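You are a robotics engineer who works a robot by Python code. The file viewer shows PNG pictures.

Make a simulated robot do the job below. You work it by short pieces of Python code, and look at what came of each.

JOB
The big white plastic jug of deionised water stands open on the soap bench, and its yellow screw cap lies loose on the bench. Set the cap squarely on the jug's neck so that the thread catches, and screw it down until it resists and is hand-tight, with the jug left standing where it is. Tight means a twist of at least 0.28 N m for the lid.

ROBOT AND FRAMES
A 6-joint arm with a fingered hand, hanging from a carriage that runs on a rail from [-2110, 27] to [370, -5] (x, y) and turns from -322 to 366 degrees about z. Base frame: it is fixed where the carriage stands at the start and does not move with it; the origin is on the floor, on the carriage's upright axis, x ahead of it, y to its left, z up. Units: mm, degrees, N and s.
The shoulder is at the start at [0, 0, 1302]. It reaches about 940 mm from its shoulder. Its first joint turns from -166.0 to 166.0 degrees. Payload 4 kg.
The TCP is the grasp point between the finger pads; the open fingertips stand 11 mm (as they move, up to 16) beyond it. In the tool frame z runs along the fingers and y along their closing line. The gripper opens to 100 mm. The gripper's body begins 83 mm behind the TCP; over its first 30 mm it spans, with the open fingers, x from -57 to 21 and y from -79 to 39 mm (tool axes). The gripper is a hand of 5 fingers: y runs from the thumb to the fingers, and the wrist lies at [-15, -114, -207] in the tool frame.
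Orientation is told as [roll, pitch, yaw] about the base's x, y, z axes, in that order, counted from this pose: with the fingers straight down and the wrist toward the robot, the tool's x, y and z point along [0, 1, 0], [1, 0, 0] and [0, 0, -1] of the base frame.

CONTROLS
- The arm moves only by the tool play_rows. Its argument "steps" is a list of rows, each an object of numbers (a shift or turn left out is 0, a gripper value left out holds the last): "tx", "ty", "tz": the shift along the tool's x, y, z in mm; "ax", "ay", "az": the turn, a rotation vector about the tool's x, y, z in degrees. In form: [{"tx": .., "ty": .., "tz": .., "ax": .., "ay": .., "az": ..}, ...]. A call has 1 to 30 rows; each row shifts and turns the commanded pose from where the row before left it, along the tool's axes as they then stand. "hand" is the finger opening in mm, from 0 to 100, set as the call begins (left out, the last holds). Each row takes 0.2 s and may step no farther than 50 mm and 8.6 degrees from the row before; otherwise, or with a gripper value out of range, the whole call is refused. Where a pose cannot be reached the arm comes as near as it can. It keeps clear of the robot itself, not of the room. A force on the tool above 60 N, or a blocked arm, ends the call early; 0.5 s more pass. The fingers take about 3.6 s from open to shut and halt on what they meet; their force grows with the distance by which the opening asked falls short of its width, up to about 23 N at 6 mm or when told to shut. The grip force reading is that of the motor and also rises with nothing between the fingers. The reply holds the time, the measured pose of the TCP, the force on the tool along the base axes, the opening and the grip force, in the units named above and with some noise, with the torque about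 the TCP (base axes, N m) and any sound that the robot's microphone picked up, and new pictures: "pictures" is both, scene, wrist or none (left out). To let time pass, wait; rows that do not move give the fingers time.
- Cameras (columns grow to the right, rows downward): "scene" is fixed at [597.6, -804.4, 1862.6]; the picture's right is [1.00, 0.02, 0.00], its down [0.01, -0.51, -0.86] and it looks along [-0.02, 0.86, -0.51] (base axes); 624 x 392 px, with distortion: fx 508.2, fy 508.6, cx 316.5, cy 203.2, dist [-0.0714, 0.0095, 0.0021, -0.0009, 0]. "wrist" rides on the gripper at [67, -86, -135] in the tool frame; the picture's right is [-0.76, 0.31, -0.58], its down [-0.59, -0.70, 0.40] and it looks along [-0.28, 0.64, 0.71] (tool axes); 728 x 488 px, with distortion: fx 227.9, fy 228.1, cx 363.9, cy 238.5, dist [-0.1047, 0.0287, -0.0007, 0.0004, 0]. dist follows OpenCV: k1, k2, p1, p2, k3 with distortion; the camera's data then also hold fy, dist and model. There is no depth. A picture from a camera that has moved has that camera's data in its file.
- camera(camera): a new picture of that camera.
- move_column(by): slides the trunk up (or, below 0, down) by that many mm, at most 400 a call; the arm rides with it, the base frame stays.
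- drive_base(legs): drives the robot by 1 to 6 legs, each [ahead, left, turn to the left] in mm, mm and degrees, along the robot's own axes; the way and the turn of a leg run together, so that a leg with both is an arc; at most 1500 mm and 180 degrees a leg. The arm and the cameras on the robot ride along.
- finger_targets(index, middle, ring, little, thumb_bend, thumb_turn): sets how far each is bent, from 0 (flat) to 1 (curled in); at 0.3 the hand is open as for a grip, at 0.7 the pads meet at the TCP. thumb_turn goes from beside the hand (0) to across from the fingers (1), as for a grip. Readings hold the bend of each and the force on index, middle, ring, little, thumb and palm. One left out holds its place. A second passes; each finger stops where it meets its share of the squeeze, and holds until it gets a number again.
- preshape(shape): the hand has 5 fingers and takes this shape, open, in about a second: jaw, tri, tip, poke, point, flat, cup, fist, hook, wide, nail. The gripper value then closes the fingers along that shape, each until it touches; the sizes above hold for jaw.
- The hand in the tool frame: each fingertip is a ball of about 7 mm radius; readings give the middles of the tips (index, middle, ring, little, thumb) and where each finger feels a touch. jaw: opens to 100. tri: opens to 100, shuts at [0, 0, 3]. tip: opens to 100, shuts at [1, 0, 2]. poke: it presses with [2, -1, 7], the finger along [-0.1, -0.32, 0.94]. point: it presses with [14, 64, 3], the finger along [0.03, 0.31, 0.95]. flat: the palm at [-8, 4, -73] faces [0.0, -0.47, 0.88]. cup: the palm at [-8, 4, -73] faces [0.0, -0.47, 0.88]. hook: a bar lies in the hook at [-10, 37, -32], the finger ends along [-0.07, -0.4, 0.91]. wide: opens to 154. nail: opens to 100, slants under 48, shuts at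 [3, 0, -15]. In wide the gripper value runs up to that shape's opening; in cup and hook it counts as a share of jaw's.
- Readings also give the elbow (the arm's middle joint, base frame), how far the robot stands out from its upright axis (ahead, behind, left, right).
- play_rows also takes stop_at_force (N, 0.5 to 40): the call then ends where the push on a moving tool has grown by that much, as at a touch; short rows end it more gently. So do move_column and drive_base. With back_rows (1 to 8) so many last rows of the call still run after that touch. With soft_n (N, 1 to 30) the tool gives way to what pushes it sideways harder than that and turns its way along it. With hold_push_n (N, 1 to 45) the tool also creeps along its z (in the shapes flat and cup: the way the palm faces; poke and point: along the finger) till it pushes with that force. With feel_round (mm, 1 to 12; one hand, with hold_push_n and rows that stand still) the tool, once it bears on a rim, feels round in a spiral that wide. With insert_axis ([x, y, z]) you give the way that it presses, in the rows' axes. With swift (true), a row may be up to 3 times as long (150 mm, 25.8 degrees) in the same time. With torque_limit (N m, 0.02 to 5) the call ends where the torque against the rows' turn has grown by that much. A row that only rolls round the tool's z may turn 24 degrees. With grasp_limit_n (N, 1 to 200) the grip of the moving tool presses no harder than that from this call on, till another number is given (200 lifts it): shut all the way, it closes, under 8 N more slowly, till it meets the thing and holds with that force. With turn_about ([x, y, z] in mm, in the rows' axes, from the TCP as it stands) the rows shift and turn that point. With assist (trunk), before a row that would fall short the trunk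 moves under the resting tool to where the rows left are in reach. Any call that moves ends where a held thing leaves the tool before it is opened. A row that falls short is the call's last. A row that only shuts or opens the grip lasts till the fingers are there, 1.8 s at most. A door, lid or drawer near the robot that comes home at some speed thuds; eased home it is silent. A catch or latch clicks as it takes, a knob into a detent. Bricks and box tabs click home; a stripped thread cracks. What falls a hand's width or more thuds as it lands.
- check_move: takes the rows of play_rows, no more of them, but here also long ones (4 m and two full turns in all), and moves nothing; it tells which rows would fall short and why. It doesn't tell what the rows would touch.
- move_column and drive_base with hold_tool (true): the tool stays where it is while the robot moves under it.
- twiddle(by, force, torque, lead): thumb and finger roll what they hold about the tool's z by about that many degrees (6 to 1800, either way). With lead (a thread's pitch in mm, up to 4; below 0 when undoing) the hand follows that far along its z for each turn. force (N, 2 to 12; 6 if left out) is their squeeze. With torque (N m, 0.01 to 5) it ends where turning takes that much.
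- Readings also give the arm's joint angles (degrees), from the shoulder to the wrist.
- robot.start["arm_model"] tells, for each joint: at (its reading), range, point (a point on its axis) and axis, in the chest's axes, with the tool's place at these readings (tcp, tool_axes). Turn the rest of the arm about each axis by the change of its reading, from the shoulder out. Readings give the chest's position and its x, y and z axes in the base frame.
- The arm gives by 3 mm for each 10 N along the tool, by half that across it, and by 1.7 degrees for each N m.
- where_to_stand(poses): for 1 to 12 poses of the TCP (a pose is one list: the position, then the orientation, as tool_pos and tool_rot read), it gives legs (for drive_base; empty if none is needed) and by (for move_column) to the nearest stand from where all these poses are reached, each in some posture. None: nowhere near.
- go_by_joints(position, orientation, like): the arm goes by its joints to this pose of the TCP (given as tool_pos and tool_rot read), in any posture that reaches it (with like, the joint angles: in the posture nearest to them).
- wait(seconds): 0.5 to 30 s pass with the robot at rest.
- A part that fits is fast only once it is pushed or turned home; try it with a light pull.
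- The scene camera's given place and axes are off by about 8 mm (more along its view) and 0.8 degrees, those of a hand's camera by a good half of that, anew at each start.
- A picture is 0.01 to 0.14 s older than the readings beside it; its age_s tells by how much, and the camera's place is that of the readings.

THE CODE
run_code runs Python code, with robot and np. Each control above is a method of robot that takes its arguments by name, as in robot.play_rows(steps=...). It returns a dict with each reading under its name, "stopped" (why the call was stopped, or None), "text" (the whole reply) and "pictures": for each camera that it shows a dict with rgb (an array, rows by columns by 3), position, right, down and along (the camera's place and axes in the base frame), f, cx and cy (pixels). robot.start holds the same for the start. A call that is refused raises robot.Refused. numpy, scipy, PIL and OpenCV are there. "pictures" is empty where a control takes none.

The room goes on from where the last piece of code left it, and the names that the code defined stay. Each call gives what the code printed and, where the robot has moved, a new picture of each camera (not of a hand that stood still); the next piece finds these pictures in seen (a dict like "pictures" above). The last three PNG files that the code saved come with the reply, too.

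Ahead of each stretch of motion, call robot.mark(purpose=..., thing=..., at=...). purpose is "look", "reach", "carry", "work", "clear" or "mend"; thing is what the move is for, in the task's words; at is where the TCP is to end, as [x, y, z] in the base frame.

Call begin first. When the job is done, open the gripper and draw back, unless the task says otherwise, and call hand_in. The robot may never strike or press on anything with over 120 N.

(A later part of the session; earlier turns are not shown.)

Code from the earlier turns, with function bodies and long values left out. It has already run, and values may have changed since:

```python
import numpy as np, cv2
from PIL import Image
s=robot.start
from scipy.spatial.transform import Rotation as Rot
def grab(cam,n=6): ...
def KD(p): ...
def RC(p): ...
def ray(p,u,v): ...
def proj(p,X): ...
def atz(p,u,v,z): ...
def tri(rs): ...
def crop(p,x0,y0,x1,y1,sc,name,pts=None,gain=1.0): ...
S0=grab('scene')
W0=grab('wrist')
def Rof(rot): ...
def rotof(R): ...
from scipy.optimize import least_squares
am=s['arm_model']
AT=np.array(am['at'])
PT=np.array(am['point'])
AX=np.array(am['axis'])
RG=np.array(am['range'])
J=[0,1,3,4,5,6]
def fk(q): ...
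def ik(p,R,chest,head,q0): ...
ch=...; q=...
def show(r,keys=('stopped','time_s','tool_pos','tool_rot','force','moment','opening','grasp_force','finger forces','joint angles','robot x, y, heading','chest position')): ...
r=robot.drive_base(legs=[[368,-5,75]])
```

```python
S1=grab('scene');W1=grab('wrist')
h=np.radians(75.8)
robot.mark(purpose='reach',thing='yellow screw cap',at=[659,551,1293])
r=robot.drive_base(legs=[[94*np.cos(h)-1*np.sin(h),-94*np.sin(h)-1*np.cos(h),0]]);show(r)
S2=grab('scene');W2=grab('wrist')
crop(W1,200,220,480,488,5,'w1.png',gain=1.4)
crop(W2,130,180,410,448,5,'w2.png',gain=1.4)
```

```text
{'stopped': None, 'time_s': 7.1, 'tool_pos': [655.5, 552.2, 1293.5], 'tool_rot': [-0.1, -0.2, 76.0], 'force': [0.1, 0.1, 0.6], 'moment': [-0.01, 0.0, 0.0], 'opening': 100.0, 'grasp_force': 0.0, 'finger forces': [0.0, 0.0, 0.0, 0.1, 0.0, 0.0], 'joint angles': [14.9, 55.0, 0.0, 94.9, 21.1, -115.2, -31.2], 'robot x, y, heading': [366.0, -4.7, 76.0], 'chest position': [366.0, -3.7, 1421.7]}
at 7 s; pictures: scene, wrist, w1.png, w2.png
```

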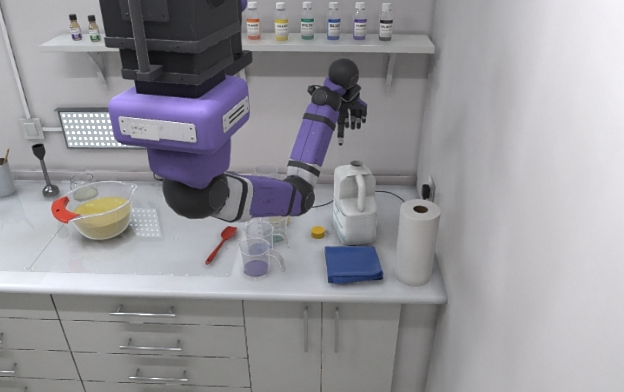

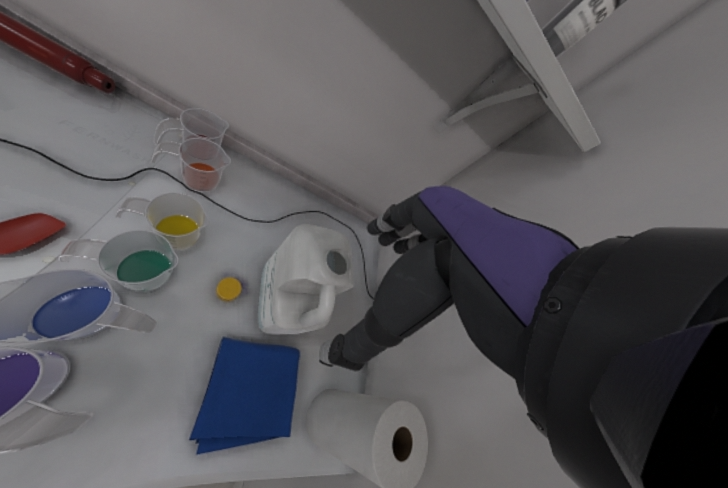

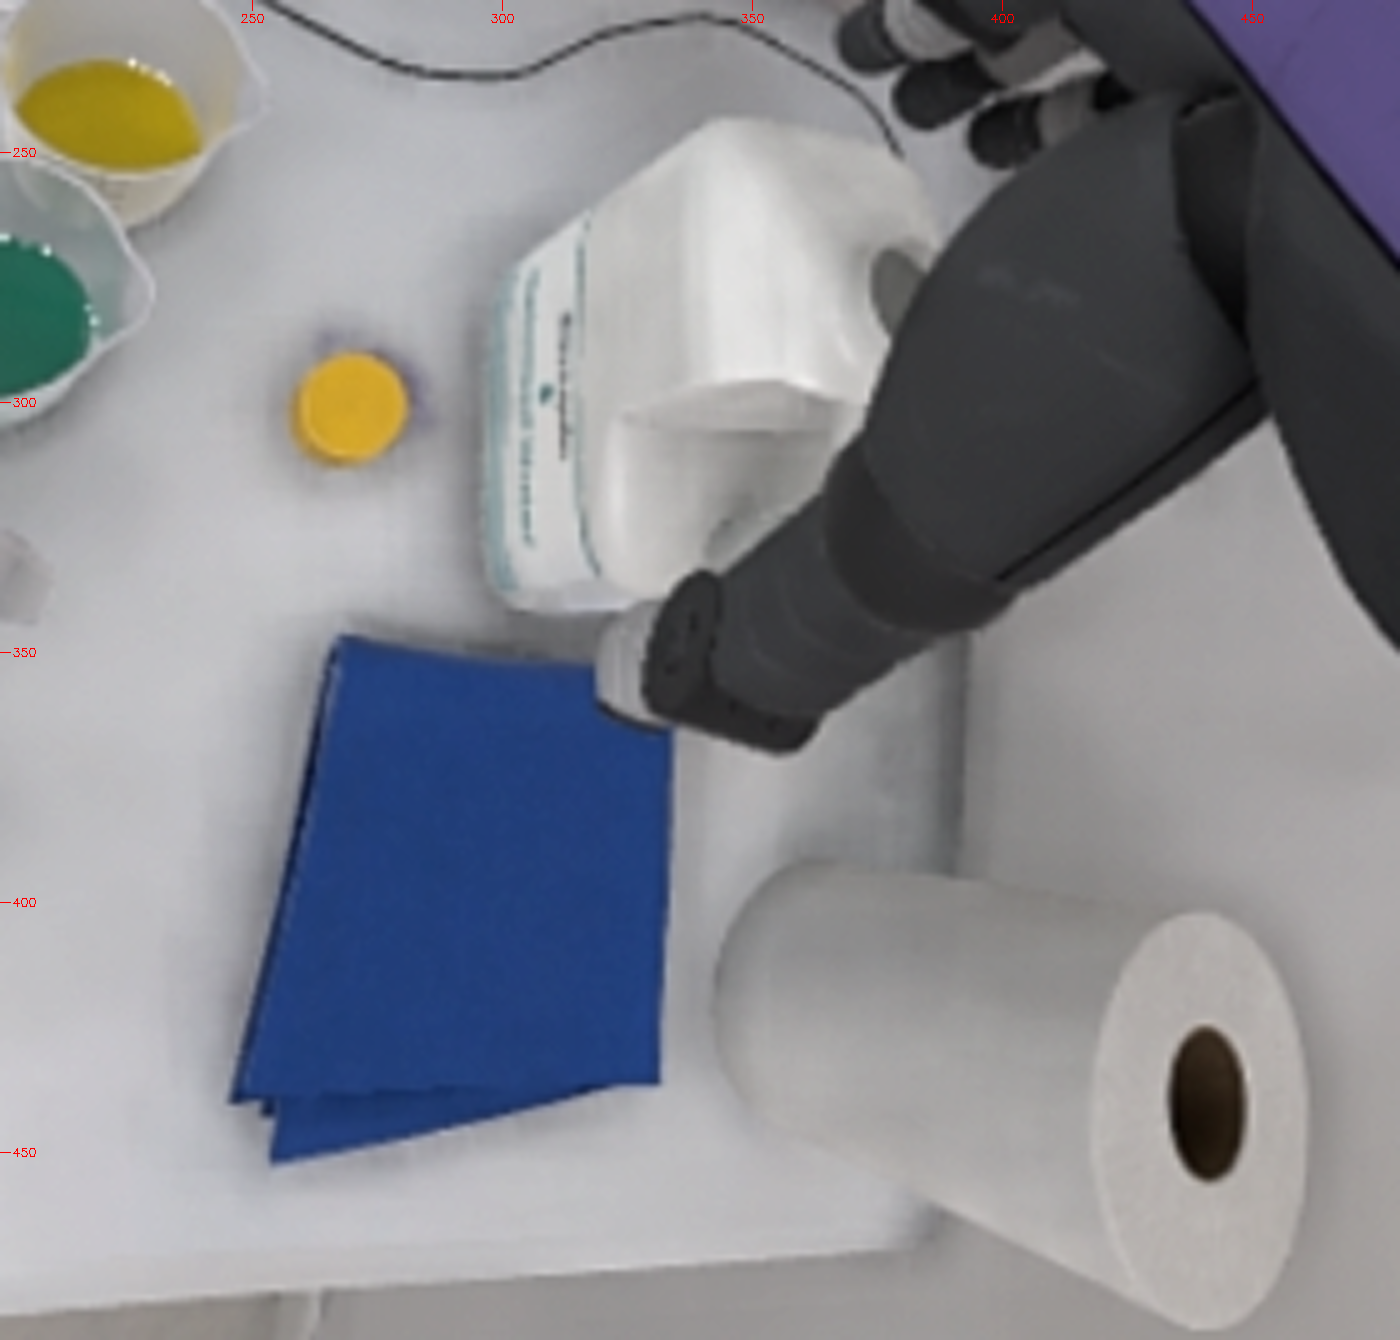

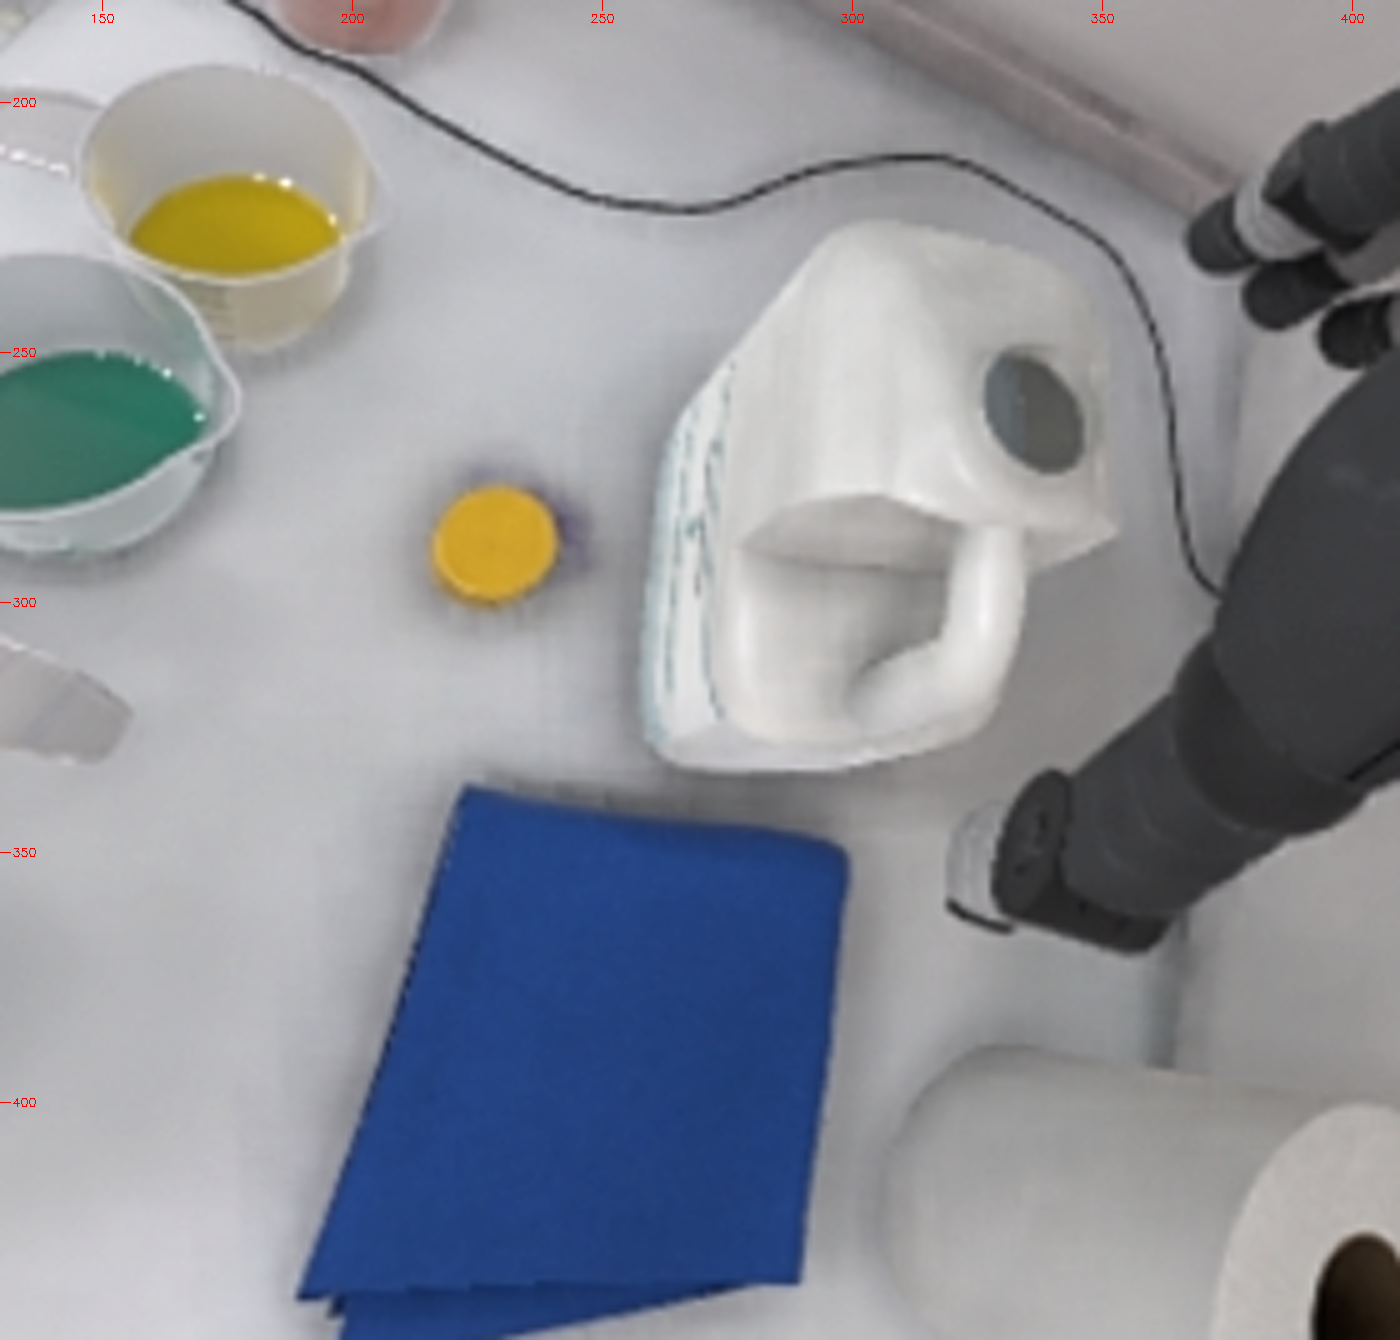

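```python
def c1(x,y):return (200+x/5-.5,220+y/5-.5)
def c2(x,y):return (130+x/5-.5,180+y/5-.5)
def cs(x,y):return (230+x/7-.5,140+y/7-.5)
V={'S':S0,'W0':W0,'W1':W1,'W2':W2}
obs={
'cap':{'S':cs(617,629),'W1':c1(354,404),'W2':c2(496,541)},
'neck':{'S':cs(886,164),'W2':c2(1034,413)},
'roll':{'S':cs(1335,485),'W1':c1(1208,1103),'W2':(402,443.5)},
'clothBL':{'S':cs(666,745),'W1':c1(340,634),'W2':c2(465,785)},
'clothFR':{'S':cs(1062,905),'W1':c1(660,1084),'W2':c2(801,1283)},
'clothFL':{'S':cs(688,953),'W1':c1(231,1103),'W2':c2(298,1299)},
'clothFL2':{'S':cs(725,1003),'W1':c1(271,1163),'W2':(196,453.5)},
'yspout':{'S':cs(447,415),'W1':c1(266,108),'W2':c2(386,215)},
'gspout':{'W1':c1(151,296),'W2':c2(240,405)},
'jugcorner':{'S':cs(770,413),'W1':c1(622,418),'W2':c2(742,545)},
'bhandle':{'S':cs(410,750),'W1':c1(40,600),'W2':c2(120,735)},
}
for k,o in obs.items():
    X,e=tri([ray(V[n],*uv) for n,uv in o.items()]);print(k,X,np.array(e),end=' | ')
    if 'W1' in o and 'W2' in o: print(tri([ray(V[n],*o[n]) for n in('W1','W2')])[0])
    else: print()
def ortho(p,z,x0,x1,y0,y1,sc=2,gain=1.4):
    xs,ys=np.meshgrid(np.arange(x0,x1,1/sc),np.arange(y1,y0,-1/sc))
    uv=proj(p,np.c_[xs.ravel(),ys.ravel(),np.full(xs.size,z)]).astype(np.float32).reshape(*xs.shape,2)
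    im=np.clip(cv2.remap(p['rgb'],uv[...,0],uv[...,1],cv2.INTER_CUBIC)*gain,0,255).astype(np.uint8)
    for x in range((x0//50+1)*50,x1,50):
        cv2.putText(im,str(x),(int((x-x0)*sc)-12,12),0,.4,(255,0,0))
        for y in range((y0//50+1)*50,y1,50):
            cv2.circle(im,(int((x-x0)*sc),int((y1-y)*sc)),2,(255,0,0),-1);cv2.putText(im,str(y),(0,int((y1-y)*sc)),0,.4,(255,0,0))
    return im
Image.fromarray(np.hstack([ortho(W1,1030,350,800,350,800),ortho(W2,920,350,800,350,800)])).save('o.png')
crop(S2,225,150,395,290,8,'s2.png')
```

```text
cap [575.8 613.4 929.9] [1.1 1.1 2.1] | [578.2 617.9 912.2]
neck [ 691.5  630.8 1166.2] [3.5 3.5] | 
roll [ 862.6  417.  1127.7] [4.4 2.9 1.8] | [ 868.4  415.  1119.7]
clothBL [599.4 526.3 924.3] [0.8 1.3 2.1] | [602.7 527.8 905. ]
clothFR [764.6 387.1 942. ] [1.1 2.1 1.1] | [773.8 383.  922.1]
clothFL [609.2 375.2 924.3] [0.7 2.2 2.8] | [614.7 368.5 893.9]
clothFL2 [627.6 356.5 914.3] [3.5 1.1 2.5] | [631.3 354.4 905.3]
yspout [ 494.   691.1 1001.5] [3.2 0.1 3.1] | [494.6 698.3 986.3]
gspout [484.4 617.  976. ] [0.1 0.1] | [484.4 617.  976. ]
jugcorner [ 644.1  604.2 1054. ] [0.9 1.8 1.2] | [ 647.9  608.2 1040.7]
bhandle [489.5 515.4 927.3] [7.  1.6 5.5] | [491.6 516.8 903.6]
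at 7 s; pictures: o.png, s2.png
```

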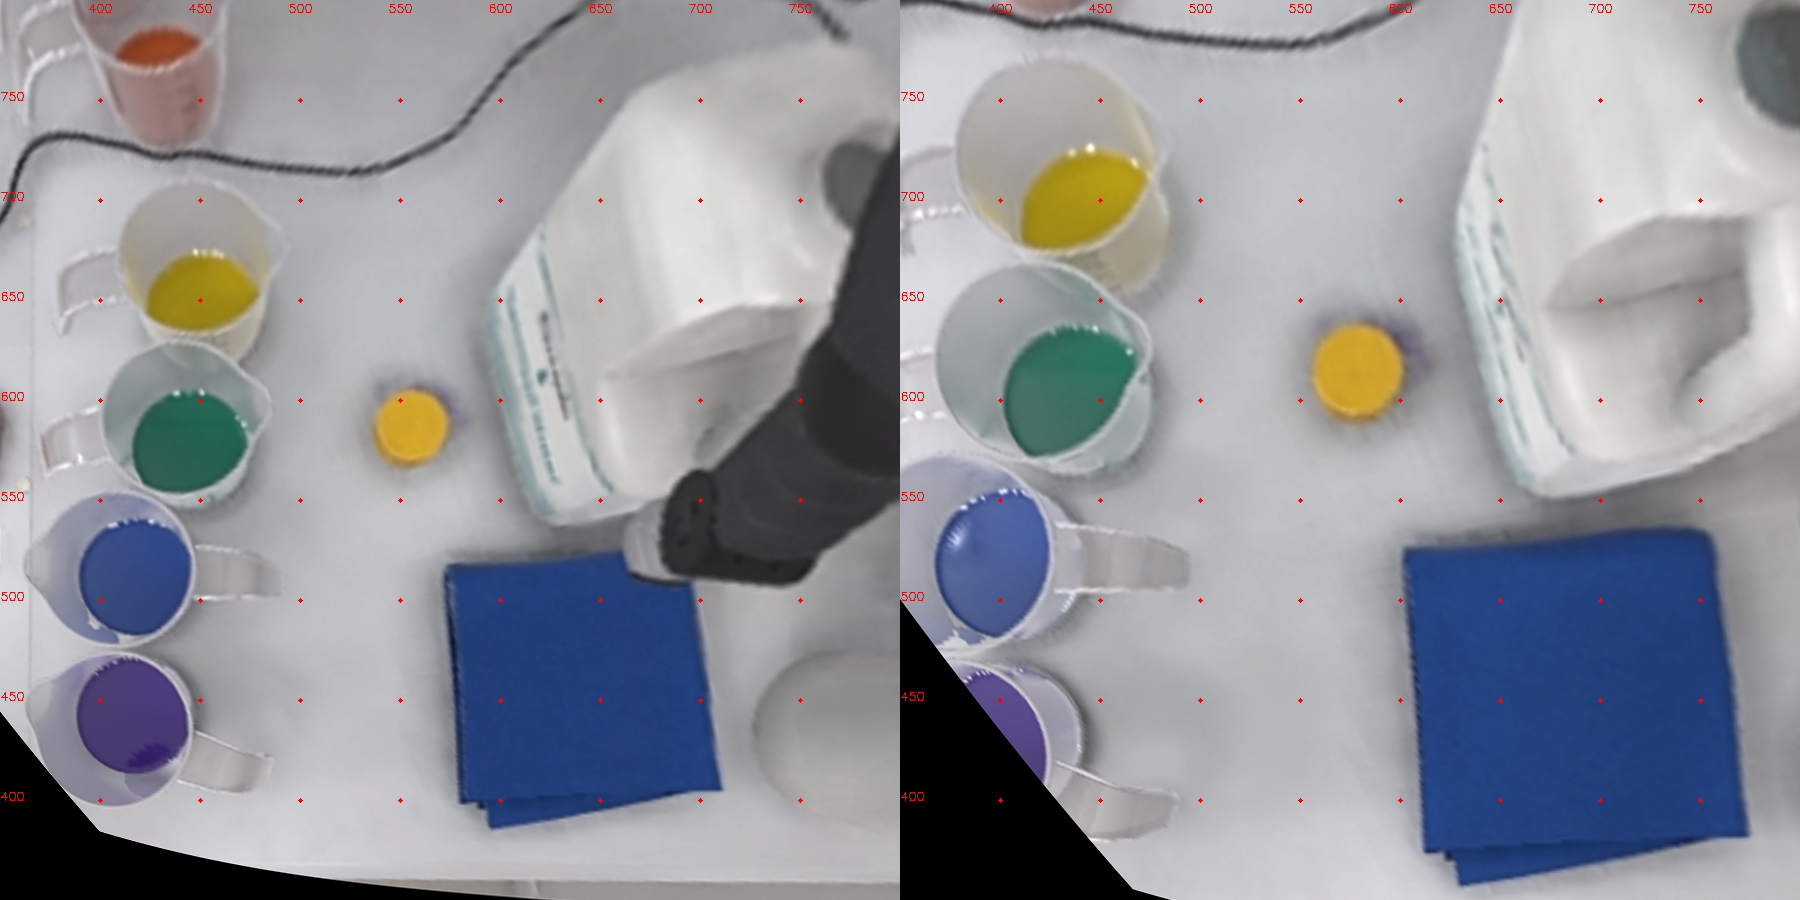

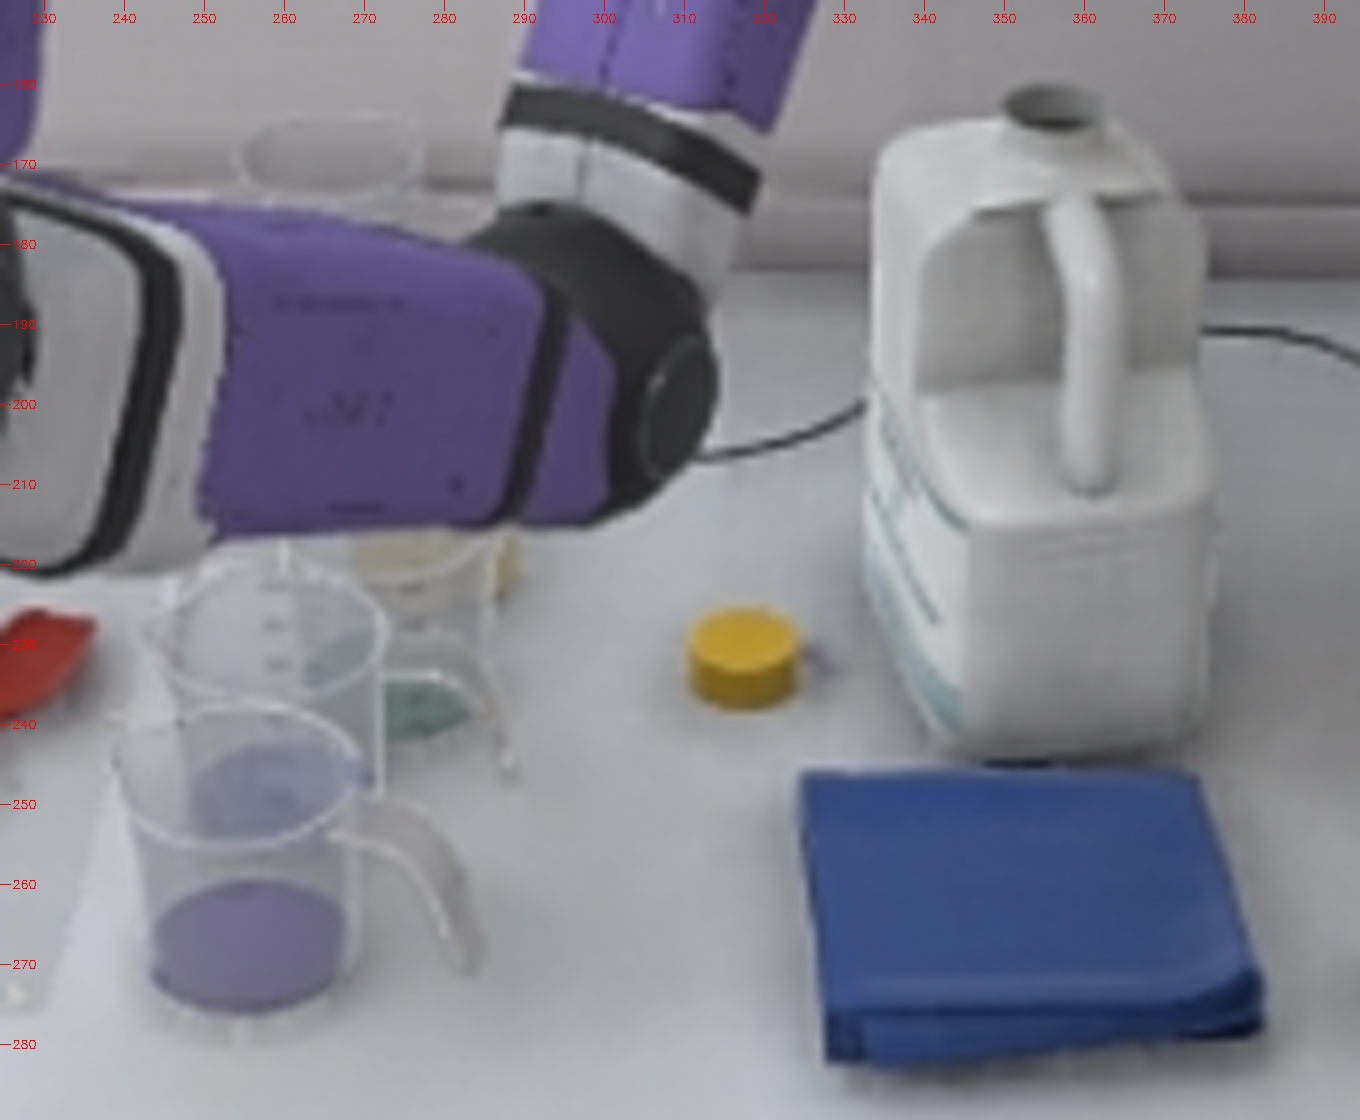

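```python
from scipy.spatial.transform import Slerp
def state(n=6):
    rs=[robot.camera(camera='wrist') for i in range(n)]
    return rs
r=robot.camera(camera='wrist');print([k for k in r])
def pose(n=6):
    rs=state(n)
    return np.mean([q['tool_pos'] for q in rs],0),Rot.from_matrix([Rof(q['tool_rot']) for q in rs]).mean().as_matrix()
def rows_of(P,Rs):
    out=[]
    for i in range(1,len(P)):
        t=Rs[i-1].T@(P[i]-P[i-1]);a=np.degrees(Rot.from_matrix(Rs[i-1].T@Rs[i]).as_rotvec())
        out.append(dict(zip(('tx','ty','tz','ax','ay','az'),map(float,np.r_[t,a]))))
    return out
def bez(C,t):
    C=[np.array(c,float) for c in C]
    while len(C)>1:C=[a*(1-t)+b*t for a,b in zip(C,C[1:])]
    return C[0]
def path(C,Ra,Rb,n,rot_end=1.0,ease=True):
    ts=np.linspace(0,1,200);B=np.array([bez(C,t) for t in ts]);L=np.r_[0,np.cumsum(np.linalg.norm(np.diff(B,axis=0),axis=1)+1e-9)]
    u=np.linspace(0,1,n+1)
    if ease:u=.4*u+.6*(3*u*u-2*u**3)
    P=[bez(C,np.interp(x*L[-1],L,ts)) for x in u]
    sl=Slerp([0,1],Rot.from_matrix([Ra,Rb]))
    return P,[sl(min(1,x/rot_end)).as_matrix() for x in u]
def Ryt(yaw,tilt=0):
    return Rof([0,0,yaw])@Rot.from_euler('y',-tilt,degrees=True).as_matrix()
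p,R=pose();print(p,rotof(R))
print(Ryt(104,4)@np.array([0,0,-100]))
P,Rs=path([p,[560,600,1290],[555,610,1230],[565,611,1010]],R,Ryt(104,4),12,rot_end=.55)
ch=np.array([366,-4,1422.]);q=AT[J]
for a,b in zip(P,Rs):
    q,e,pts=ik(a,b,ch,76,q);print(a,q,round(e,1),pts[2])
print(ik([575,614,920],Ryt(104,4),ch,76,q))
rw=rows_of(P,Rs)
print(robot.check_move(steps=rw)['text'])
```

```text
['stopped', 'text', 'taken', 'pictures']
Traceback (most recent call last):
  File "code8", line 29, in <module>
    p,R=pose();print(p,rotof(R))
        ~~~~^^
  File "code8", line 9, in pose
    return np.mean([q['tool_pos'] for q in rs],0),Rot.from_matrix([Rof(q['tool_rot']) for q in rs]).mean().as_matrix()
                    ~^^^^^^^^^^^^
KeyError: 'tool_pos'
at 7 s; pictures: none, as the robot has not moved
```

```python
np.set_printoptions(precision=2,suppress=True)
for i in range(4):
    w=robot.camera(camera='wrist')['pictures']['wrist'];print(w['position'],w['along']*100)
Rs0=Rof(s['tool_rot']);print(Rs0.T@(W0['position']-s['tool_pos']),Rs0.T@RC(W0)*100)
Rx=Rof([-.1,-.2,75.7]);print(Rx.T@(W1['position']-[565.7,552.1,1293.3]),Rx.T@RC(W1)*100)
R=Rof([-.1,-.2,76.0]);p=np.array([655.5,552.2,1293.5]);print(R.T@(W2['position']-p),R.T@RC(W2)*100)
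print(Ryt(104,4)@np.array([0,0,-100]))
P,Rs=path([p,[560,600,1290],[555,610,1230],[565,611,1010]],R,Ryt(104,4),12,rot_end=.55)
ch=np.array([366,-4,1422.]);q=AT[J]
for a,b in zip(P,Rs):
    q,e,pts=ik(a,b,ch,76,q);print(a,q,round(e,1),pts[2])
print(ik([575,614,920],Ryt(104,4),ch,76,q))
rw=rows_of(P,Rs)
print(robot.check_move(steps=rw)['text'])
```

```text
[ 568.5  483.8 1428. ] [ 43.06  55.63 -71.07]
[ 568.5  483.8 1428. ] [ 43.06  55.63 -71.07]
[ 568.5  483.8 1428. ] [ 43.06  55.63 -71.07]
[ 568.5  483.8 1428. ] [ 43.06  55.63 -71.07]
[  66.62  -84.88 -133.36] [[-75.67 -58.9  -28.36]
 [ 30.66 -70.29  64.18]
 [-57.74  39.87  71.25]]
[  66.58  -85.6  -134.02] [[-75.6  -59.06 -28.22]
 [ 30.99 -70.27  64.04]
 [-57.65  39.67  71.43]]
[  67.63  -86.95 -134.92] [[-75.69 -58.96 -28.2 ]
 [ 30.82 -70.25  64.15]
 [-57.63  39.86  71.34]]
[-6.77 -1.69 99.76]
[ 655.5  552.2 1293.5] [  14.88   54.95   94.91   21.26 -115.    -31.42] 0.8 [ 523.09  280.93 1239.47]
[ 641.51  559.26 1292.5 ] [  13.42   54.89   94.86   21.92 -115.    -32.89] 0.7 [ 515.69  284.68 1239.14]
[ 621.42  569.65 1288.69] [  11.3    54.66   94.64   23.14 -114.81  -35.34] 0.0 [ 504.6   289.34 1237.83]
[ 598.21  582.23 1277.62] [   8.72   53.83   93.99   25.59 -113.72  -39.48] 0.0 [ 490.21  292.79 1233.14]
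[ 578.66  593.79 1253.95] [   6.31   52.1    92.67   30.91 -111.62  -47.28] 0.0 [ 475.56  292.27 1223.51]
[ 567.77  601.34 1220.62] [   4.54   50.22   90.17   40.54 -109.26  -60.42] 0.0 [ 464.25  289.2  1213.3 ]
[ 563.03  605.66 1183.75] [   3.26   49.43   85.61   54.92 -107.43  -79.12] 0.0 [ 456.83  288.52 1209.02]
[ 561.49  608.12 1146.42] [   2.18   50.2    78.61   74.17 -105.33 -100.53] 0.0 [ 452.08  292.93 1213.2 ]
[ 561.55  609.52 1110.44] [   1.52   49.26   76.     84.   -103.8  -110.47] 12.6 [ 447.75  290.55 1208.15]
[ 562.33  610.3  1077.36] [   1.1    46.58   77.27   84.   -102.7  -110.55] 30.8 [ 442.87  281.17 1194.08]
[ 563.35  610.71 1048.63] [   0.78   44.51   78.     84.   -101.81 -110.65] 47.3 [ 439.12  273.43 1183.54]
[ 564.3   610.91 1025.69] [   0.54   42.99   78.41   84.   -101.14 -110.74] 60.9 [ 436.38  267.53 1176.04]
[ 565.  611. 1010.] [   0.39   42.02   78.6    84.   -100.69 -110.8 ] 70.3 [ 434.62  263.62 1171.3 ]
(array([   0.04,   37.68,   78.27,   84.  ,  -98.49, -111.54]), np.float64(130.4500002957034), array([[ 366.  ,   -4.  , 1524.8 ],
       [ 366.  ,   -4.  , 1422.  ],
       [ 428.17,  244.85, 1151.1 ],
       [ 486.61,  478.61, 1226.75],
       [ 563.78,  466.88, 1230.22],
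       [ 560.87,  497.81, 1167.53]]))
would fall short: row 5, 6, 7, 8, 9, 10, 11, 12 (row 5: the arm would meet the robot's body; short by 25.0 mm and 4.0 degrees; another posture of the arm reaches the last pose; with assist the robot looks for a place from which the rows are in reach)
fingertips at the last pose, as now bent (base frame): [[545.0, 663.0, 1010.0], [561.0, 669.0, 1007.0], [578.0, 673.0, 1012.0], [592.0, 672.0, 1034.0], [578.0, 555.0, 1007.0]]
at 7 s; pictures: scene, wrist
```

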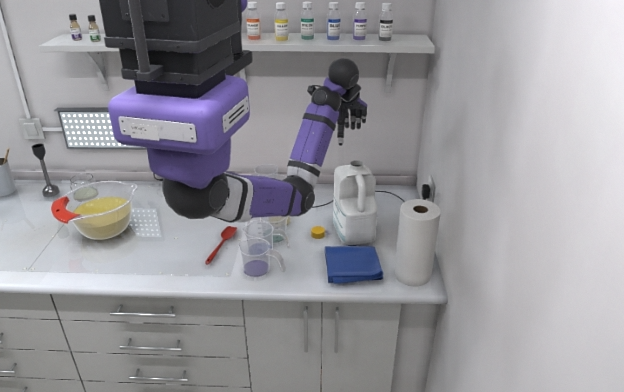

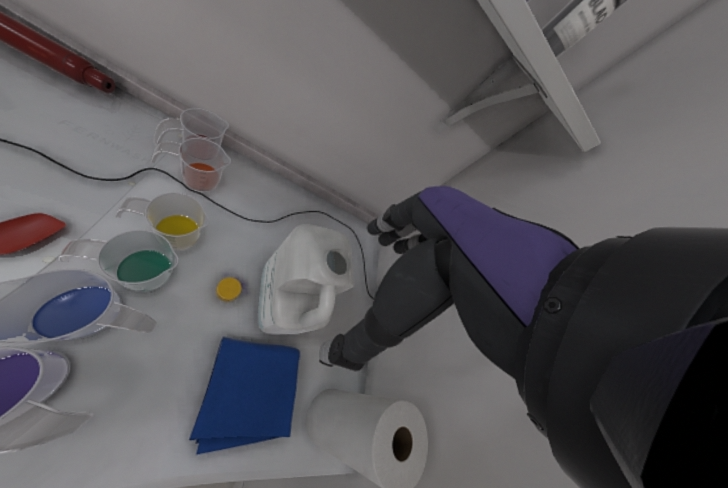

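```python
np.set_printoptions(precision=1,suppress=True)
def det(q):
    a,b,_=fk(q);Jm=[]
    for i in range(6):
        d=np.array(q,float);d[i]+=.01;a2,b2,_=fk(d)
        Jm.append(np.r_[(a2-a)/300,Rot.from_matrix(b2@b.T).as_rotvec()]/np.radians(.01))
    return round(np.linalg.det(Jm),3)
print('now',det(AT[J]))
for cz in(1422,1485):
  ch=np.array([366,-4,cz]);print('cz',cz)
  for tilt in(0,4):
    q=np.array([22,38,60,-50,-58,10.])
    for z in(920,1000,1080,1140,1200,1240):
        q,e,pts=ik([570,612,z],Ryt(104,tilt),ch,76,q);print(' ',tilt,z,q,round(e,1),det(q))
  for z in(1165,1200):
    q=np.array([28,70,30,-50,-58,10.])
    for y in range(120,-11,-15):
        q,e,pts=ik([692,633,z],Ryt(y,0),ch,76,q);print('  neck',z,y,q,round(e,1),det(q))
```

```text
now 1.158
cz 1422
  0 920 [ 17.7  38.2  54.  -47.8 -54.5   2.6] 0.0 -0.98
  0 1000 [ 19.1  42.5  61.9 -65.7 -61.1  22. ] 0.0 -0.972
  0 1080 [ 19.7  50.5  63.5 -84.  -63.4  42.1] 2.2 -0.956
  0 1140 [ 18.9  58.3  56.6 -84.  -63.9  43.3] 30.7 -0.966
  0 1200 [ 18.6  71.3  40.5 -84.  -64.1  42.3] 50.4 -0.906
  0 1240 [ 18.7  81.2  27.8 -84.  -64.   41. ] 55.4 -0.784
  4 920 [ 16.2  35.2  59.4 -43.1 -56.3  -1.4] 0.0 -0.969
  4 1000 [ 17.8  39.8  66.9 -61.8 -63.6  18.2] 0.0 -0.906
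  4 1080 [ 18.7  48.5  68.3 -83.6 -66.3  41.3] 0.0 -0.879
  4 1140 [ 17.9  55.4  63.3 -84.  -66.9  43.1] 29.1 -0.897
  4 1200 [ 17.4  66.8  50.1 -84.  -67.3  43.1] 52.2 -0.903
  4 1240 [ 17.4  77.8  35.5 -84.  -67.3  41.7] 60.1 -0.836
  neck 1165 120 [ 27.9  84.7   2.  -64.8 -51.3  -7.6] 13.8 -0.126
  neck 1165 105 [ 27.5  73.6  28.1 -72.  -58.2  18.7] 0.0 -0.785
  neck 1165 90 [ 26.   65.5  47.1 -72.8 -66.1  37.5] 0.0 -0.903
  neck 1165 75 [ 23.5  60.   59.  -66.6 -75.5  47.6] 0.0 -0.682
  neck 1165 60 [ 17.5  51.8  72.7 -26.9 -87.3  25.7] 1.8 -0.0
  neck 1165 45 [ 19.4  56.2  70.5 -63.2 -94.8  73. ] 31.2 -0.0
  neck 1165 30 [  16.6   61.2   62.5  -84.  -105.8  108.9] 36.4 0.104
  neck 1165 15 [  14.1   64.    55.5  -84.  -114.5  124.8] 37.4 0.215
  neck 1165 0 [  14.5   68.4   45.2  -84.  -115.   139.3] 49.3 0.026
  neck 1200 120 [ 28.1  87.7   2.  -68.1 -52.4  -3.5] 15.5 -0.164
  neck 1200 105 [ 27.6  77.9  25.6 -74.8 -58.6  21.9] 0.0 -0.752
  neck 1200 90 [ 26.1  69.9  44.7 -77.6 -66.6  42.6] 0.0 -0.896
  neck 1200 75 [ 23.9  65.1  55.9 -74.7 -76.   55.7] 0.0 -0.711
  neck 1200 60 [ 20.5  60.4  65.1 -61.5 -86.9  57.8] 0.0 -0.289
  neck 1200 45 [ 18.8  60.4  67.6 -66.4 -96.4  76.3] 18.4 -0.0
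  neck 1200 30 [  16.3   65.3   59.2  -84.  -106.4  108.7] 24.3 0.071
  neck 1200 15 [  13.9   68.2   51.8  -84.  -115.   124.5] 26.9 0.159
  neck 1200 0 [  14.6   73.    40.8  -84.  -115.   139. ] 44.5 -0.063
cz 1485
  0 920 [ 16.6  39.   40.6 -36.7 -45.1 -10.3] 0.0 -0.85
  0 1000 [ 18.   38.7  56.3 -51.3 -56.3   6.4] 0.0 -0.984
  0 1080 [ 19.3  43.9  62.7 -69.8 -61.9  26.5] 0.0 -0.968
  0 1140 [ 19.7  50.2  63.7 -84.  -63.4  42. ] 0.6 -0.956
  0 1200 [ 18.9  57.8  57.1 -84.  -63.9  43.3] 29.4 -0.966
  0 1240 [ 18.6  65.6  47.9 -84.  -64.   43. ] 44.3 -0.948
  4 920 [ 15.   35.5  47.1 -32.7 -46.8 -13.2] 0.0 -0.933
  4 1000 [ 16.5  35.8  61.6 -46.6 -58.2   2.2] 0.0 -0.957
  4 1080 [ 18.1  41.4  67.7 -66.4 -64.5  23. ] 0.0 -0.897
  4 1140 [ 18.7  48.2  68.3 -82.8 -66.2  40.4] 0.0 -0.88
  4 1200 [ 17.9  55.   63.6 -84.  -66.9  43.1] 27.7 -0.896
  4 1240 [ 17.5  61.6  56.7 -84.  -67.2  43.4] 44.5 -0.907
  neck 1165 120 [ 27.5  79.4   2.  -58.7 -48.9 -15. ] 14.4 -0.046
  neck 1165 105 [ 26.4  79.4   2.  -50.  -48.6  -8.3] 15.3 0.032
  neck 1165 90 [ 24.3  79.6   2.  -39.  -49.5  -2.5] 42.3 0.123
  neck 1165 75 [ 20.5  79.9   2.  -23.3 -51.5   1.2] 64.1 0.234
  neck 1165 60 [ 13.7  80.1   2.    2.1 -53.2  -0.2] 74.6 0.306
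  neck 1165 45 [  6.7  80.1   2.   28.4 -52.1  -1.9] 67.3 0.192
  neck 1165 30 [  2.6  79.8   2.   44.8 -50.3   1.8] 47.9 0.062
  neck 1165 15 [ -0.5  65.6  33.6  73.5 -56.5 -14.7] 0.0 -0.874
  neck 1165 0 [ -1.3  79.2   2.   65.3 -50.   14.7] 6.8 -0.111
  neck 1200 120 [ 27.8  82.3   2.  -62.1 -50.3 -10.9] 13.4 -0.092
  neck 1200 105 [ 27.4  70.6  29.2 -68.9 -57.5  15.3] 0.0 -0.792
  neck 1200 90 [ 25.8  62.1  48.4 -68.2 -65.5  32.7] 0.0 -0.903
  neck 1200 75 [ 23.1  56.1  60.8 -59.  -74.7  40.2] 0.0 -0.659
  neck 1200 60 [ 10.1  50.2  70.9  31.5 -83.2 -26.6] 0.0 -0.19
  neck 1200 45 [  4.3  56.8  60.2  66.6 -72.9 -43.7] 0.0 -0.743
  neck 1200 30 [  1.4  61.9  49.6  76.  -64.2 -36.2] 0.0 -0.948
  neck 1200 15 [ -0.6  69.1  33.2  78.2 -57.3 -20.1] 0.0 -0.878
  neck 1200 0 [ -1.5  82.2   2.   69.  -51.2  10.2] 6.2 -0.153
at 7 s; pictures: none, as the robot has not moved
```

```python
def ikb(p,R,ch,head=76):
    best=None
    for q0 in([20,50,60,-50,-60,10],[5,50,60,50,-60,-10],[12,50,60,0,-65,0]):
        q,e,pts=ik(p,R,ch,head,np.array(q0,float))
        sc=e+(1 if det(q)>0 else 0)
        if best is None or sc<best[0]:best=(sc,q,e)
    return best[1],best[2]
def Rh(yaw,tilt=0,pitch=0): return Ryt(yaw,tilt)@Rot.from_euler('x',-pitch,degrees=True).as_matrix()
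print(Rh(90,0,20)@[0,0,1])
ch=np.array([366,-4,1485.]);H=Rot.from_euler('z',76,degrees=True).as_matrix()
for tg,Rt in(([565,600,1230],Rh(85,0,0)),([565,605,1230],Rh(90,2,15)),([565,610,1230],Rh(90,2,25))):
    q,e=ikb(tg,Rt,ch);print(tg,rotof(Rt),q,e,det(q))
    for u in np.linspace(0,1,6):
        a,b,_=fk(AT[J]*(1-u)+q*u);print('    ',H@a+ch,rotof(H@b))
for bx in(366,330,300,260):
    ch=np.array([bx,-4,1485.]);print(bx)
    for y in range(110,9,-10):
        q,e=ikb([692,633,1165],Rh(y,0),ch);print('  ',y,q,round(e,1),det(q))
```

```text
[ 0.   0.3 -0.9]
[565, 600, 1230] [ 0.  0. 85.] [   3.3   43.6   91.9   39.2 -101.7  -48.5] 3.1163831499659513e-13 0.56
     [ 655.1  552.7 1356.6] [-0.1 -0.1 75.9]
     [ 637.   567.  1332.7] [ 0.4 -0.4 78.2]
     [ 618.8  579.  1308.1] [ 0.6 -0.5 80.2]
     [ 600.7  588.5 1282.7] [ 0.6 -0.6 82. ]
     [ 582.7  595.6 1256.7] [ 0.4 -0.4 83.6]
     [ 565.  600. 1230.] [ 0.  0. 85.]
[565, 605, 1230] [ -2.1 -15.   90.5] [ 20.   42.6  92.8 -84.  -64.9  59.9] 7.507045962300207 -0.738
     [ 655.1  552.7 1356.6] [-0.1 -0.1 75.9]
     [ 687.   569.4 1345.5] [-8.6 -4.1 70.4]
     [ 694.   595.  1335.1] [-13.2 -10.8  70.6]
     [ 672.5  619.9 1315. ] [-13.6 -16.5  75.5]
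     [ 626.1  629.5 1278.4] [ -9.9 -18.6  82.7]
     [ 565.8  609.6 1226.3] [ -2.3 -15.8  90.3]
[565, 610, 1230] [ -2.2 -25.   90.9] [ 21.2  34.7  99.9 -69.  -57.9  45.7] 1.2624320053732624e-13 -0.851
     [ 655.1  552.7 1356.6] [-0.1 -0.1 75.9]
     [ 690.2  566.8 1339.1] [-8.2 -5.4 70.6]
     [ 700.2  588.7 1325.3] [-12.7 -13.2  70.8]
     [ 680.8  611.2 1306. ] [-13.3 -20.2  75.6]
     [ 633.2  622.7 1274.5] [ -9.9 -24.5  83. ]
     [ 565.  610. 1230.] [ -2.2 -25.   90.9]
366
   110 [ 27.4  72.3  18.1 -61.8 -53.2   0.5] 0.0 -0.528
   100 [ 26.7  63.8  37.3 -64.6 -59.   16.7] 0.0 -0.879
   90 [ 25.5  58.3  49.1 -61.9 -64.3  26. ] 0.0 -0.899
   80 [ 23.6  53.9  58.1 -54.9 -70.1  30.5] 0.0 -0.762
   70 [ 20.6  49.5  65.9 -39.7 -76.3  27.1] 0.0 -0.49
   60 [ 12.3  46.2  71.1  13.3 -80.2 -10.1] 0.0 -0.233
   50 [  6.4  50.5  64.7  49.5 -74.6 -32.6] 0.0 -0.598
   40 [  3.6  54.2  58.2  62.7 -68.7 -34.1] 0.0 -0.83
   30 [  1.6  58.   50.4  69.7 -63.3 -29.5] 0.0 -0.948
   20 [  0.1  62.7  40.2  73.2 -58.6 -20.8] 0.0 -0.943
   10 [ -0.9  69.3  25.1  72.5 -54.5  -6.9] 0.0 -0.731
330
   110 [ 28.9  79.2   2.6 -52.2 -48.1 -12.8] 10.9 0.0
   100 [ 28.6  70.   23.3 -56.2 -54.9   4.4] 0.0 -0.61
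   90 [ 27.6  62.4  39.8 -55.9 -61.2  17. ] 0.0 -0.841
   80 [ 25.8  57.2  50.7 -49.9 -67.   23. ] 0.0 -0.791
   70 [ 23.   52.7  59.2 -36.9 -72.9  21.9] 0.0 -0.584
   60 [ 17.4  49.   65.5  -4.  -77.5   2.7] 0.0 -0.318
   50 [ 10.8  51.4  61.8  35.8 -74.4 -22.6] 0.0 -0.535
   40 [  7.5  55.2  55.1  52.7 -68.8 -27.3] 0.0 -0.779
   30 [  5.3  59.3  47.   61.4 -63.4 -24.1] 0.0 -0.9
   20 [  3.6  64.3  36.   65.5 -58.4 -15.8] 0.0 -0.871
   10 [  2.5  72.3  18.1  63.9 -53.2  -0.6] 0.0 -0.542
300
   110 [ 30.5  79.    3.  -51.3 -47.7 -14.8] 25.2 0.0
   100 [ 29.6  78.4   4.5 -45.9 -48.   -9.5] 6.1 0.0
   90 [ 29.   67.4  28.8 -49.5 -57.3   7.9] 0.0 -0.669
   80 [ 27.5  60.8  42.8 -45.3 -63.8  16.2] 0.0 -0.768
   70 [ 24.9  55.9  52.5 -34.1 -69.7  17.1] 0.0 -0.64
   60 [ 20.5  52.3  59.2 -10.  -74.3   6. ] 0.0 -0.426
   50 [ 14.5  53.   58.   24.5 -73.2 -14.3] 0.0 -0.509
   40 [ 10.8  56.6  51.6  43.8 -68.3 -21.1] 0.0 -0.731
   30 [  8.3  60.8  43.1  53.8 -62.9 -18.9] 0.0 -0.839
   20 [  6.6  66.4  31.1  58.3 -57.5 -10.7] 0.0 -0.766
   10 [  5.8  79.1   2.7  51.7 -48.3  10.9] 0.9 -0.0
260
   110 [ 32.5  78.8   3.6 -49.8 -47.1 -17.4] 45.1 0.0
   100 [ 31.6  78.2   5.1 -44.5 -47.2 -12.1] 26.1 0.0
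   90 [ 30.5  77.5   6.6 -38.3 -48.   -7.3] 8.2 0.0
   80 [ 29.3  68.3  26.7 -37.4 -57.    5. ] 0.0 -0.536
   70 [ 27.2  61.6  40.5 -29.7 -64.   10. ] 0.0 -0.634
   60 [ 23.7  57.6  48.5 -12.9 -68.8   5.9] 0.0 -0.533
   50 [ 19.   56.9  50.   12.2 -69.6  -5.8] 0.0 -0.523
   40 [ 15.1  59.6  44.8  31.9 -66.  -12.6] 0.0 -0.658
   30 [ 12.4  64.1  35.6  42.9 -60.7 -11.1] 0.0 -0.707
   20 [ 10.6  71.6  19.6  46.5 -53.8  -1.4] 0.0 -0.456
   10 [  9.5  78.5   4.1  47.3 -47.8  11. ] 11.7 -0.0
at 7 s; pictures: none, as the robot has not moved
```

```python
ch=np.array([366,-4,1484.])
tg=[560,606,1230];Rt=Rh(82,2,25)
q,e=ikb(tg,Rt,ch);print(q,e,det(q))
assert e<.5 and det(q)<-.3
robot.mark(purpose='reach',thing='yellow screw cap',at=tg)
r=robot.move_column(by=62);show(r)
r=robot.go_by_joints(position=tg,orientation=[float(x) for x in rotof(Rt)],like=[float(x) for x in np.insert(q,2,0)]);show(r)
r=robot.preshape(shape='tri');print(r['text'])
W3=grab('wrist')
```

```text
[ 17.1  30.5 105.8 -55.6 -66.4  40.2] 1.9312479764969022e-13 -0.551
{'stopped': None, 'time_s': 8.5, 'tool_pos': [656.0, 551.7, 1355.1], 'tool_rot': [-0.1, -0.2, 76.0], 'force': [-0.6, 0.5, 0.4], 'moment': [-0.01, -0.02, 0.02], 'opening': 100.0, 'grasp_force': 0.1, 'finger forces': [0.1, 0.0, 0.0, 0.0, 0.0, 0.0], 'joint angles': [14.9, 55.1, 0.0, 94.9, 21.0, -115.2, -31.1], 'robot x, y, heading': [366.2, -4.7, 76.0], 'chest position': [366.9, -5.3, 1483.3]}
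Traceback (most recent call last):
  File "code12", line 8, in <module>
    r=robot.go_by_joints(position=tg,orientation=[float(x) for x in rotof(Rt)],like=[float(x) for x in np.insert(q,2,0)]);show(r)
Refused: it found no way there; nothing moved
at 8 s; pictures: scene, wrist
```

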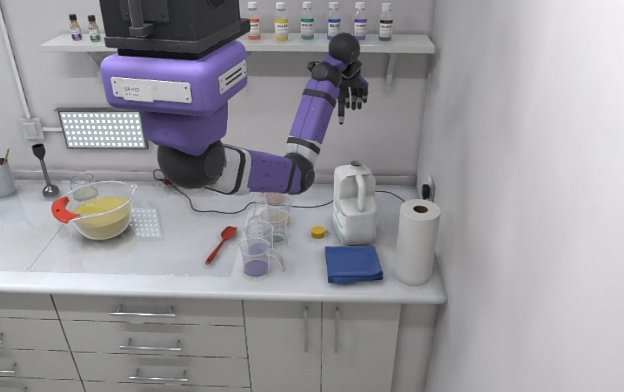

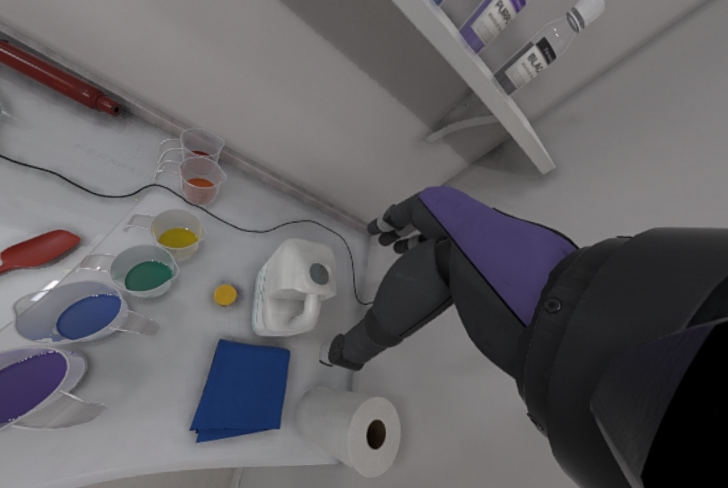

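```python
W3=grab('wrist')
p=np.array([655.7,552,1355.2]);R=Rof([-.1,-.2,76])
def chk(P,Rs):
    t=robot.check_move(steps=rows_of(P,Rs))['text'];return t.split('\n')[0]
def jpath(qs,ns):
    P=[];Rs=[]
    for qa,qb,n in zip(qs,qs[1:],ns):
        for u in np.linspace(0,1,n+1)[(1 if P else 0):]:
            a,b,_=fk(np.array(qa)*(1-u)+np.array(qb)*u);P.append(H@a+ch);Rs.append(Rot.from_matrix(H@b).as_matrix())
    return P,Rs
for tg,Rt in(([560,606,1230],Rh(82,2,25)),([570,606,1240],Rh(72,0,30)),([570,606,1240],Rh(72,0,45)),([570,606,1240],Rh(66,0,30))):
    q,e=ikb(tg,Rt,ch);print(tg,rotof(Rt),q,det(q))
    P,Rs=jpath([AT[J],q],[10])
    P2,Rs2=path([P[-1],[555,610,1180],[565,611,1010]],Rs[-1],Rh(104,4),10)
    print(chk(P+P2[1:]+[np.array([575,614,920])],Rs+Rs2[1:]+[Rh(104,4)]))
```

```text
[560, 606, 1230] [ -2.2 -25.   82.9] [ 17.1  30.5 105.8 -55.6 -66.4  40.2] -0.551
every row is in reach
[570, 606, 1240] [  0. -30.  72.] [  8.6  23.6 111.2 -11.2 -67.5   8.5] -0.44
every row is in reach
[570, 606, 1240] [ -0. -45.  72.] [  7.8  15.3 112.2  -5.4 -45.4   3.3] -0.966
every row is in reach
[570, 606, 1240] [ -0. -30.  66.] [ -0.3  24.2 111.   24.6 -66.6 -18.7] -0.47
every row is in reach
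at 8 s; pictures: scene, wrist
```

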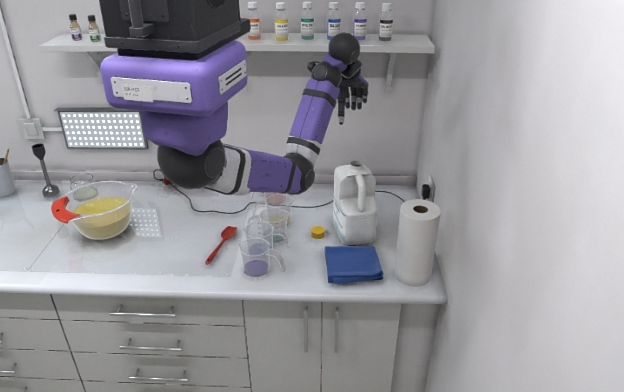

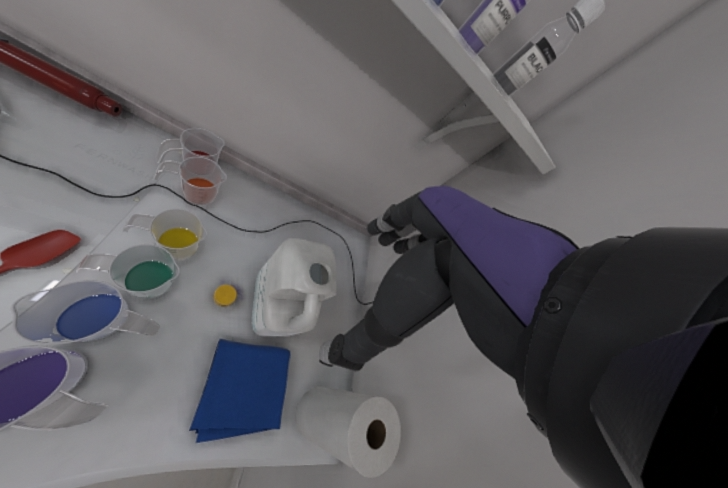

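```python
robot.mark(purpose='reach',thing='yellow screw cap',at=[564,611,1000])
r=robot.preshape(shape='tri');print(r['fingertips'],r['bend'])
q,e=ikb([562,604,1235],Rh(76,2,32),ch);print(q,det(q))
P,Rs=jpath([AT[J],q],[10])
r=robot.play_rows(steps=rows_of(P,Rs),hand=72);show(r)
CP,CR=P[-1],Rs[-1]
qq=np.array(r['joint angles'])[J];print(det(qq),r['fingertips'],r['bend'])
W4=grab('wrist')
if det(qq)<-.2 and r['stopped'] is None:
    P2,Rs2=path([CP,[552,609,1180],[564,611,1000]],CR,Rh(104,4),14,rot_end=.85)
    c=chk(P2,Rs2);print(c)
    if c.startswith('every'):
        r=robot.play_rows(steps=rows_of(P2,Rs2));show(r);CP,CR=P2[-1],Rs2[-1]
        W5=grab('wrist');S5=grab('scene')
        crop(W5,200,140,500,440,4,'w.png',gain=1.4);crop(S5,225,120,395,290,7,'s.png')
```

```text
[[8.7, 54.8, 0.4], [-9.6, 57.0, 3.8], [-23.6, -15.3, -36.4], [-35.2, -13.5, -41.9], [0.1, -57.3, 3.3]] [0.31, 0.3, 0.91, 0.91, 0.29, 0.98]
[ 11.   22.1 111.7 -21.7 -63.5  13.8] -0.548
{'stopped': None, 'time_s': 11.9, 'tool_pos': [560.6, 602.5, 1235.3], 'tool_rot': [-2.2, -31.9, 77.3], 'force': [-0.1, 0.5, -0.5], 'moment': [0.02, 0.02, 0.03], 'opening': 71.4, 'grasp_force': 0.1, 'finger forces': [0.1, 0.0, 0.0, 0.1, 0.0, 0.1], 'joint angles': [11.1, 22.1, 0.0, 112.0, -22.5, -63.8, 14.6], 'robot x, y, heading': [366.2, -4.7, 76.0], 'chest position': [366.7, -4.8, 1485.6]}
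-0.535 [[7.6, 42.6, 3.5], [-8.2, 42.7, 3.2], [-23.7, -15.9, -40.9], [-34.0, -16.1, -48.8], [0.2, -43.8, 3.8]] [0.41, 0.41, 0.94, 0.96, 0.42, 0.99]
every row is in reach
{'stopped': None, 'time_s': 15.2, 'tool_pos': [562.8, 611.3, 999.7], 'tool_rot': [-4.1, 0.1, 104.1], 'force': [0.1, -0.2, -0.2], 'moment': [0.02, 0.01, 0.0], 'opening': 71.4, 'grasp_force': 0.1, 'finger forces': [0.1, 0.0, 0.0, 0.0, 0.1, 0.0], 'joint angles': [15.9, 35.1, 0.0, 62.9, -46.5, -58.8, 2.7], 'robot x, y, heading': [366.2, -4.7, 76.0], 'chest position': [366.6, -4.8, 1485.6]}
at 15 s; pictures: scene, wrist, w.png, s.png
```

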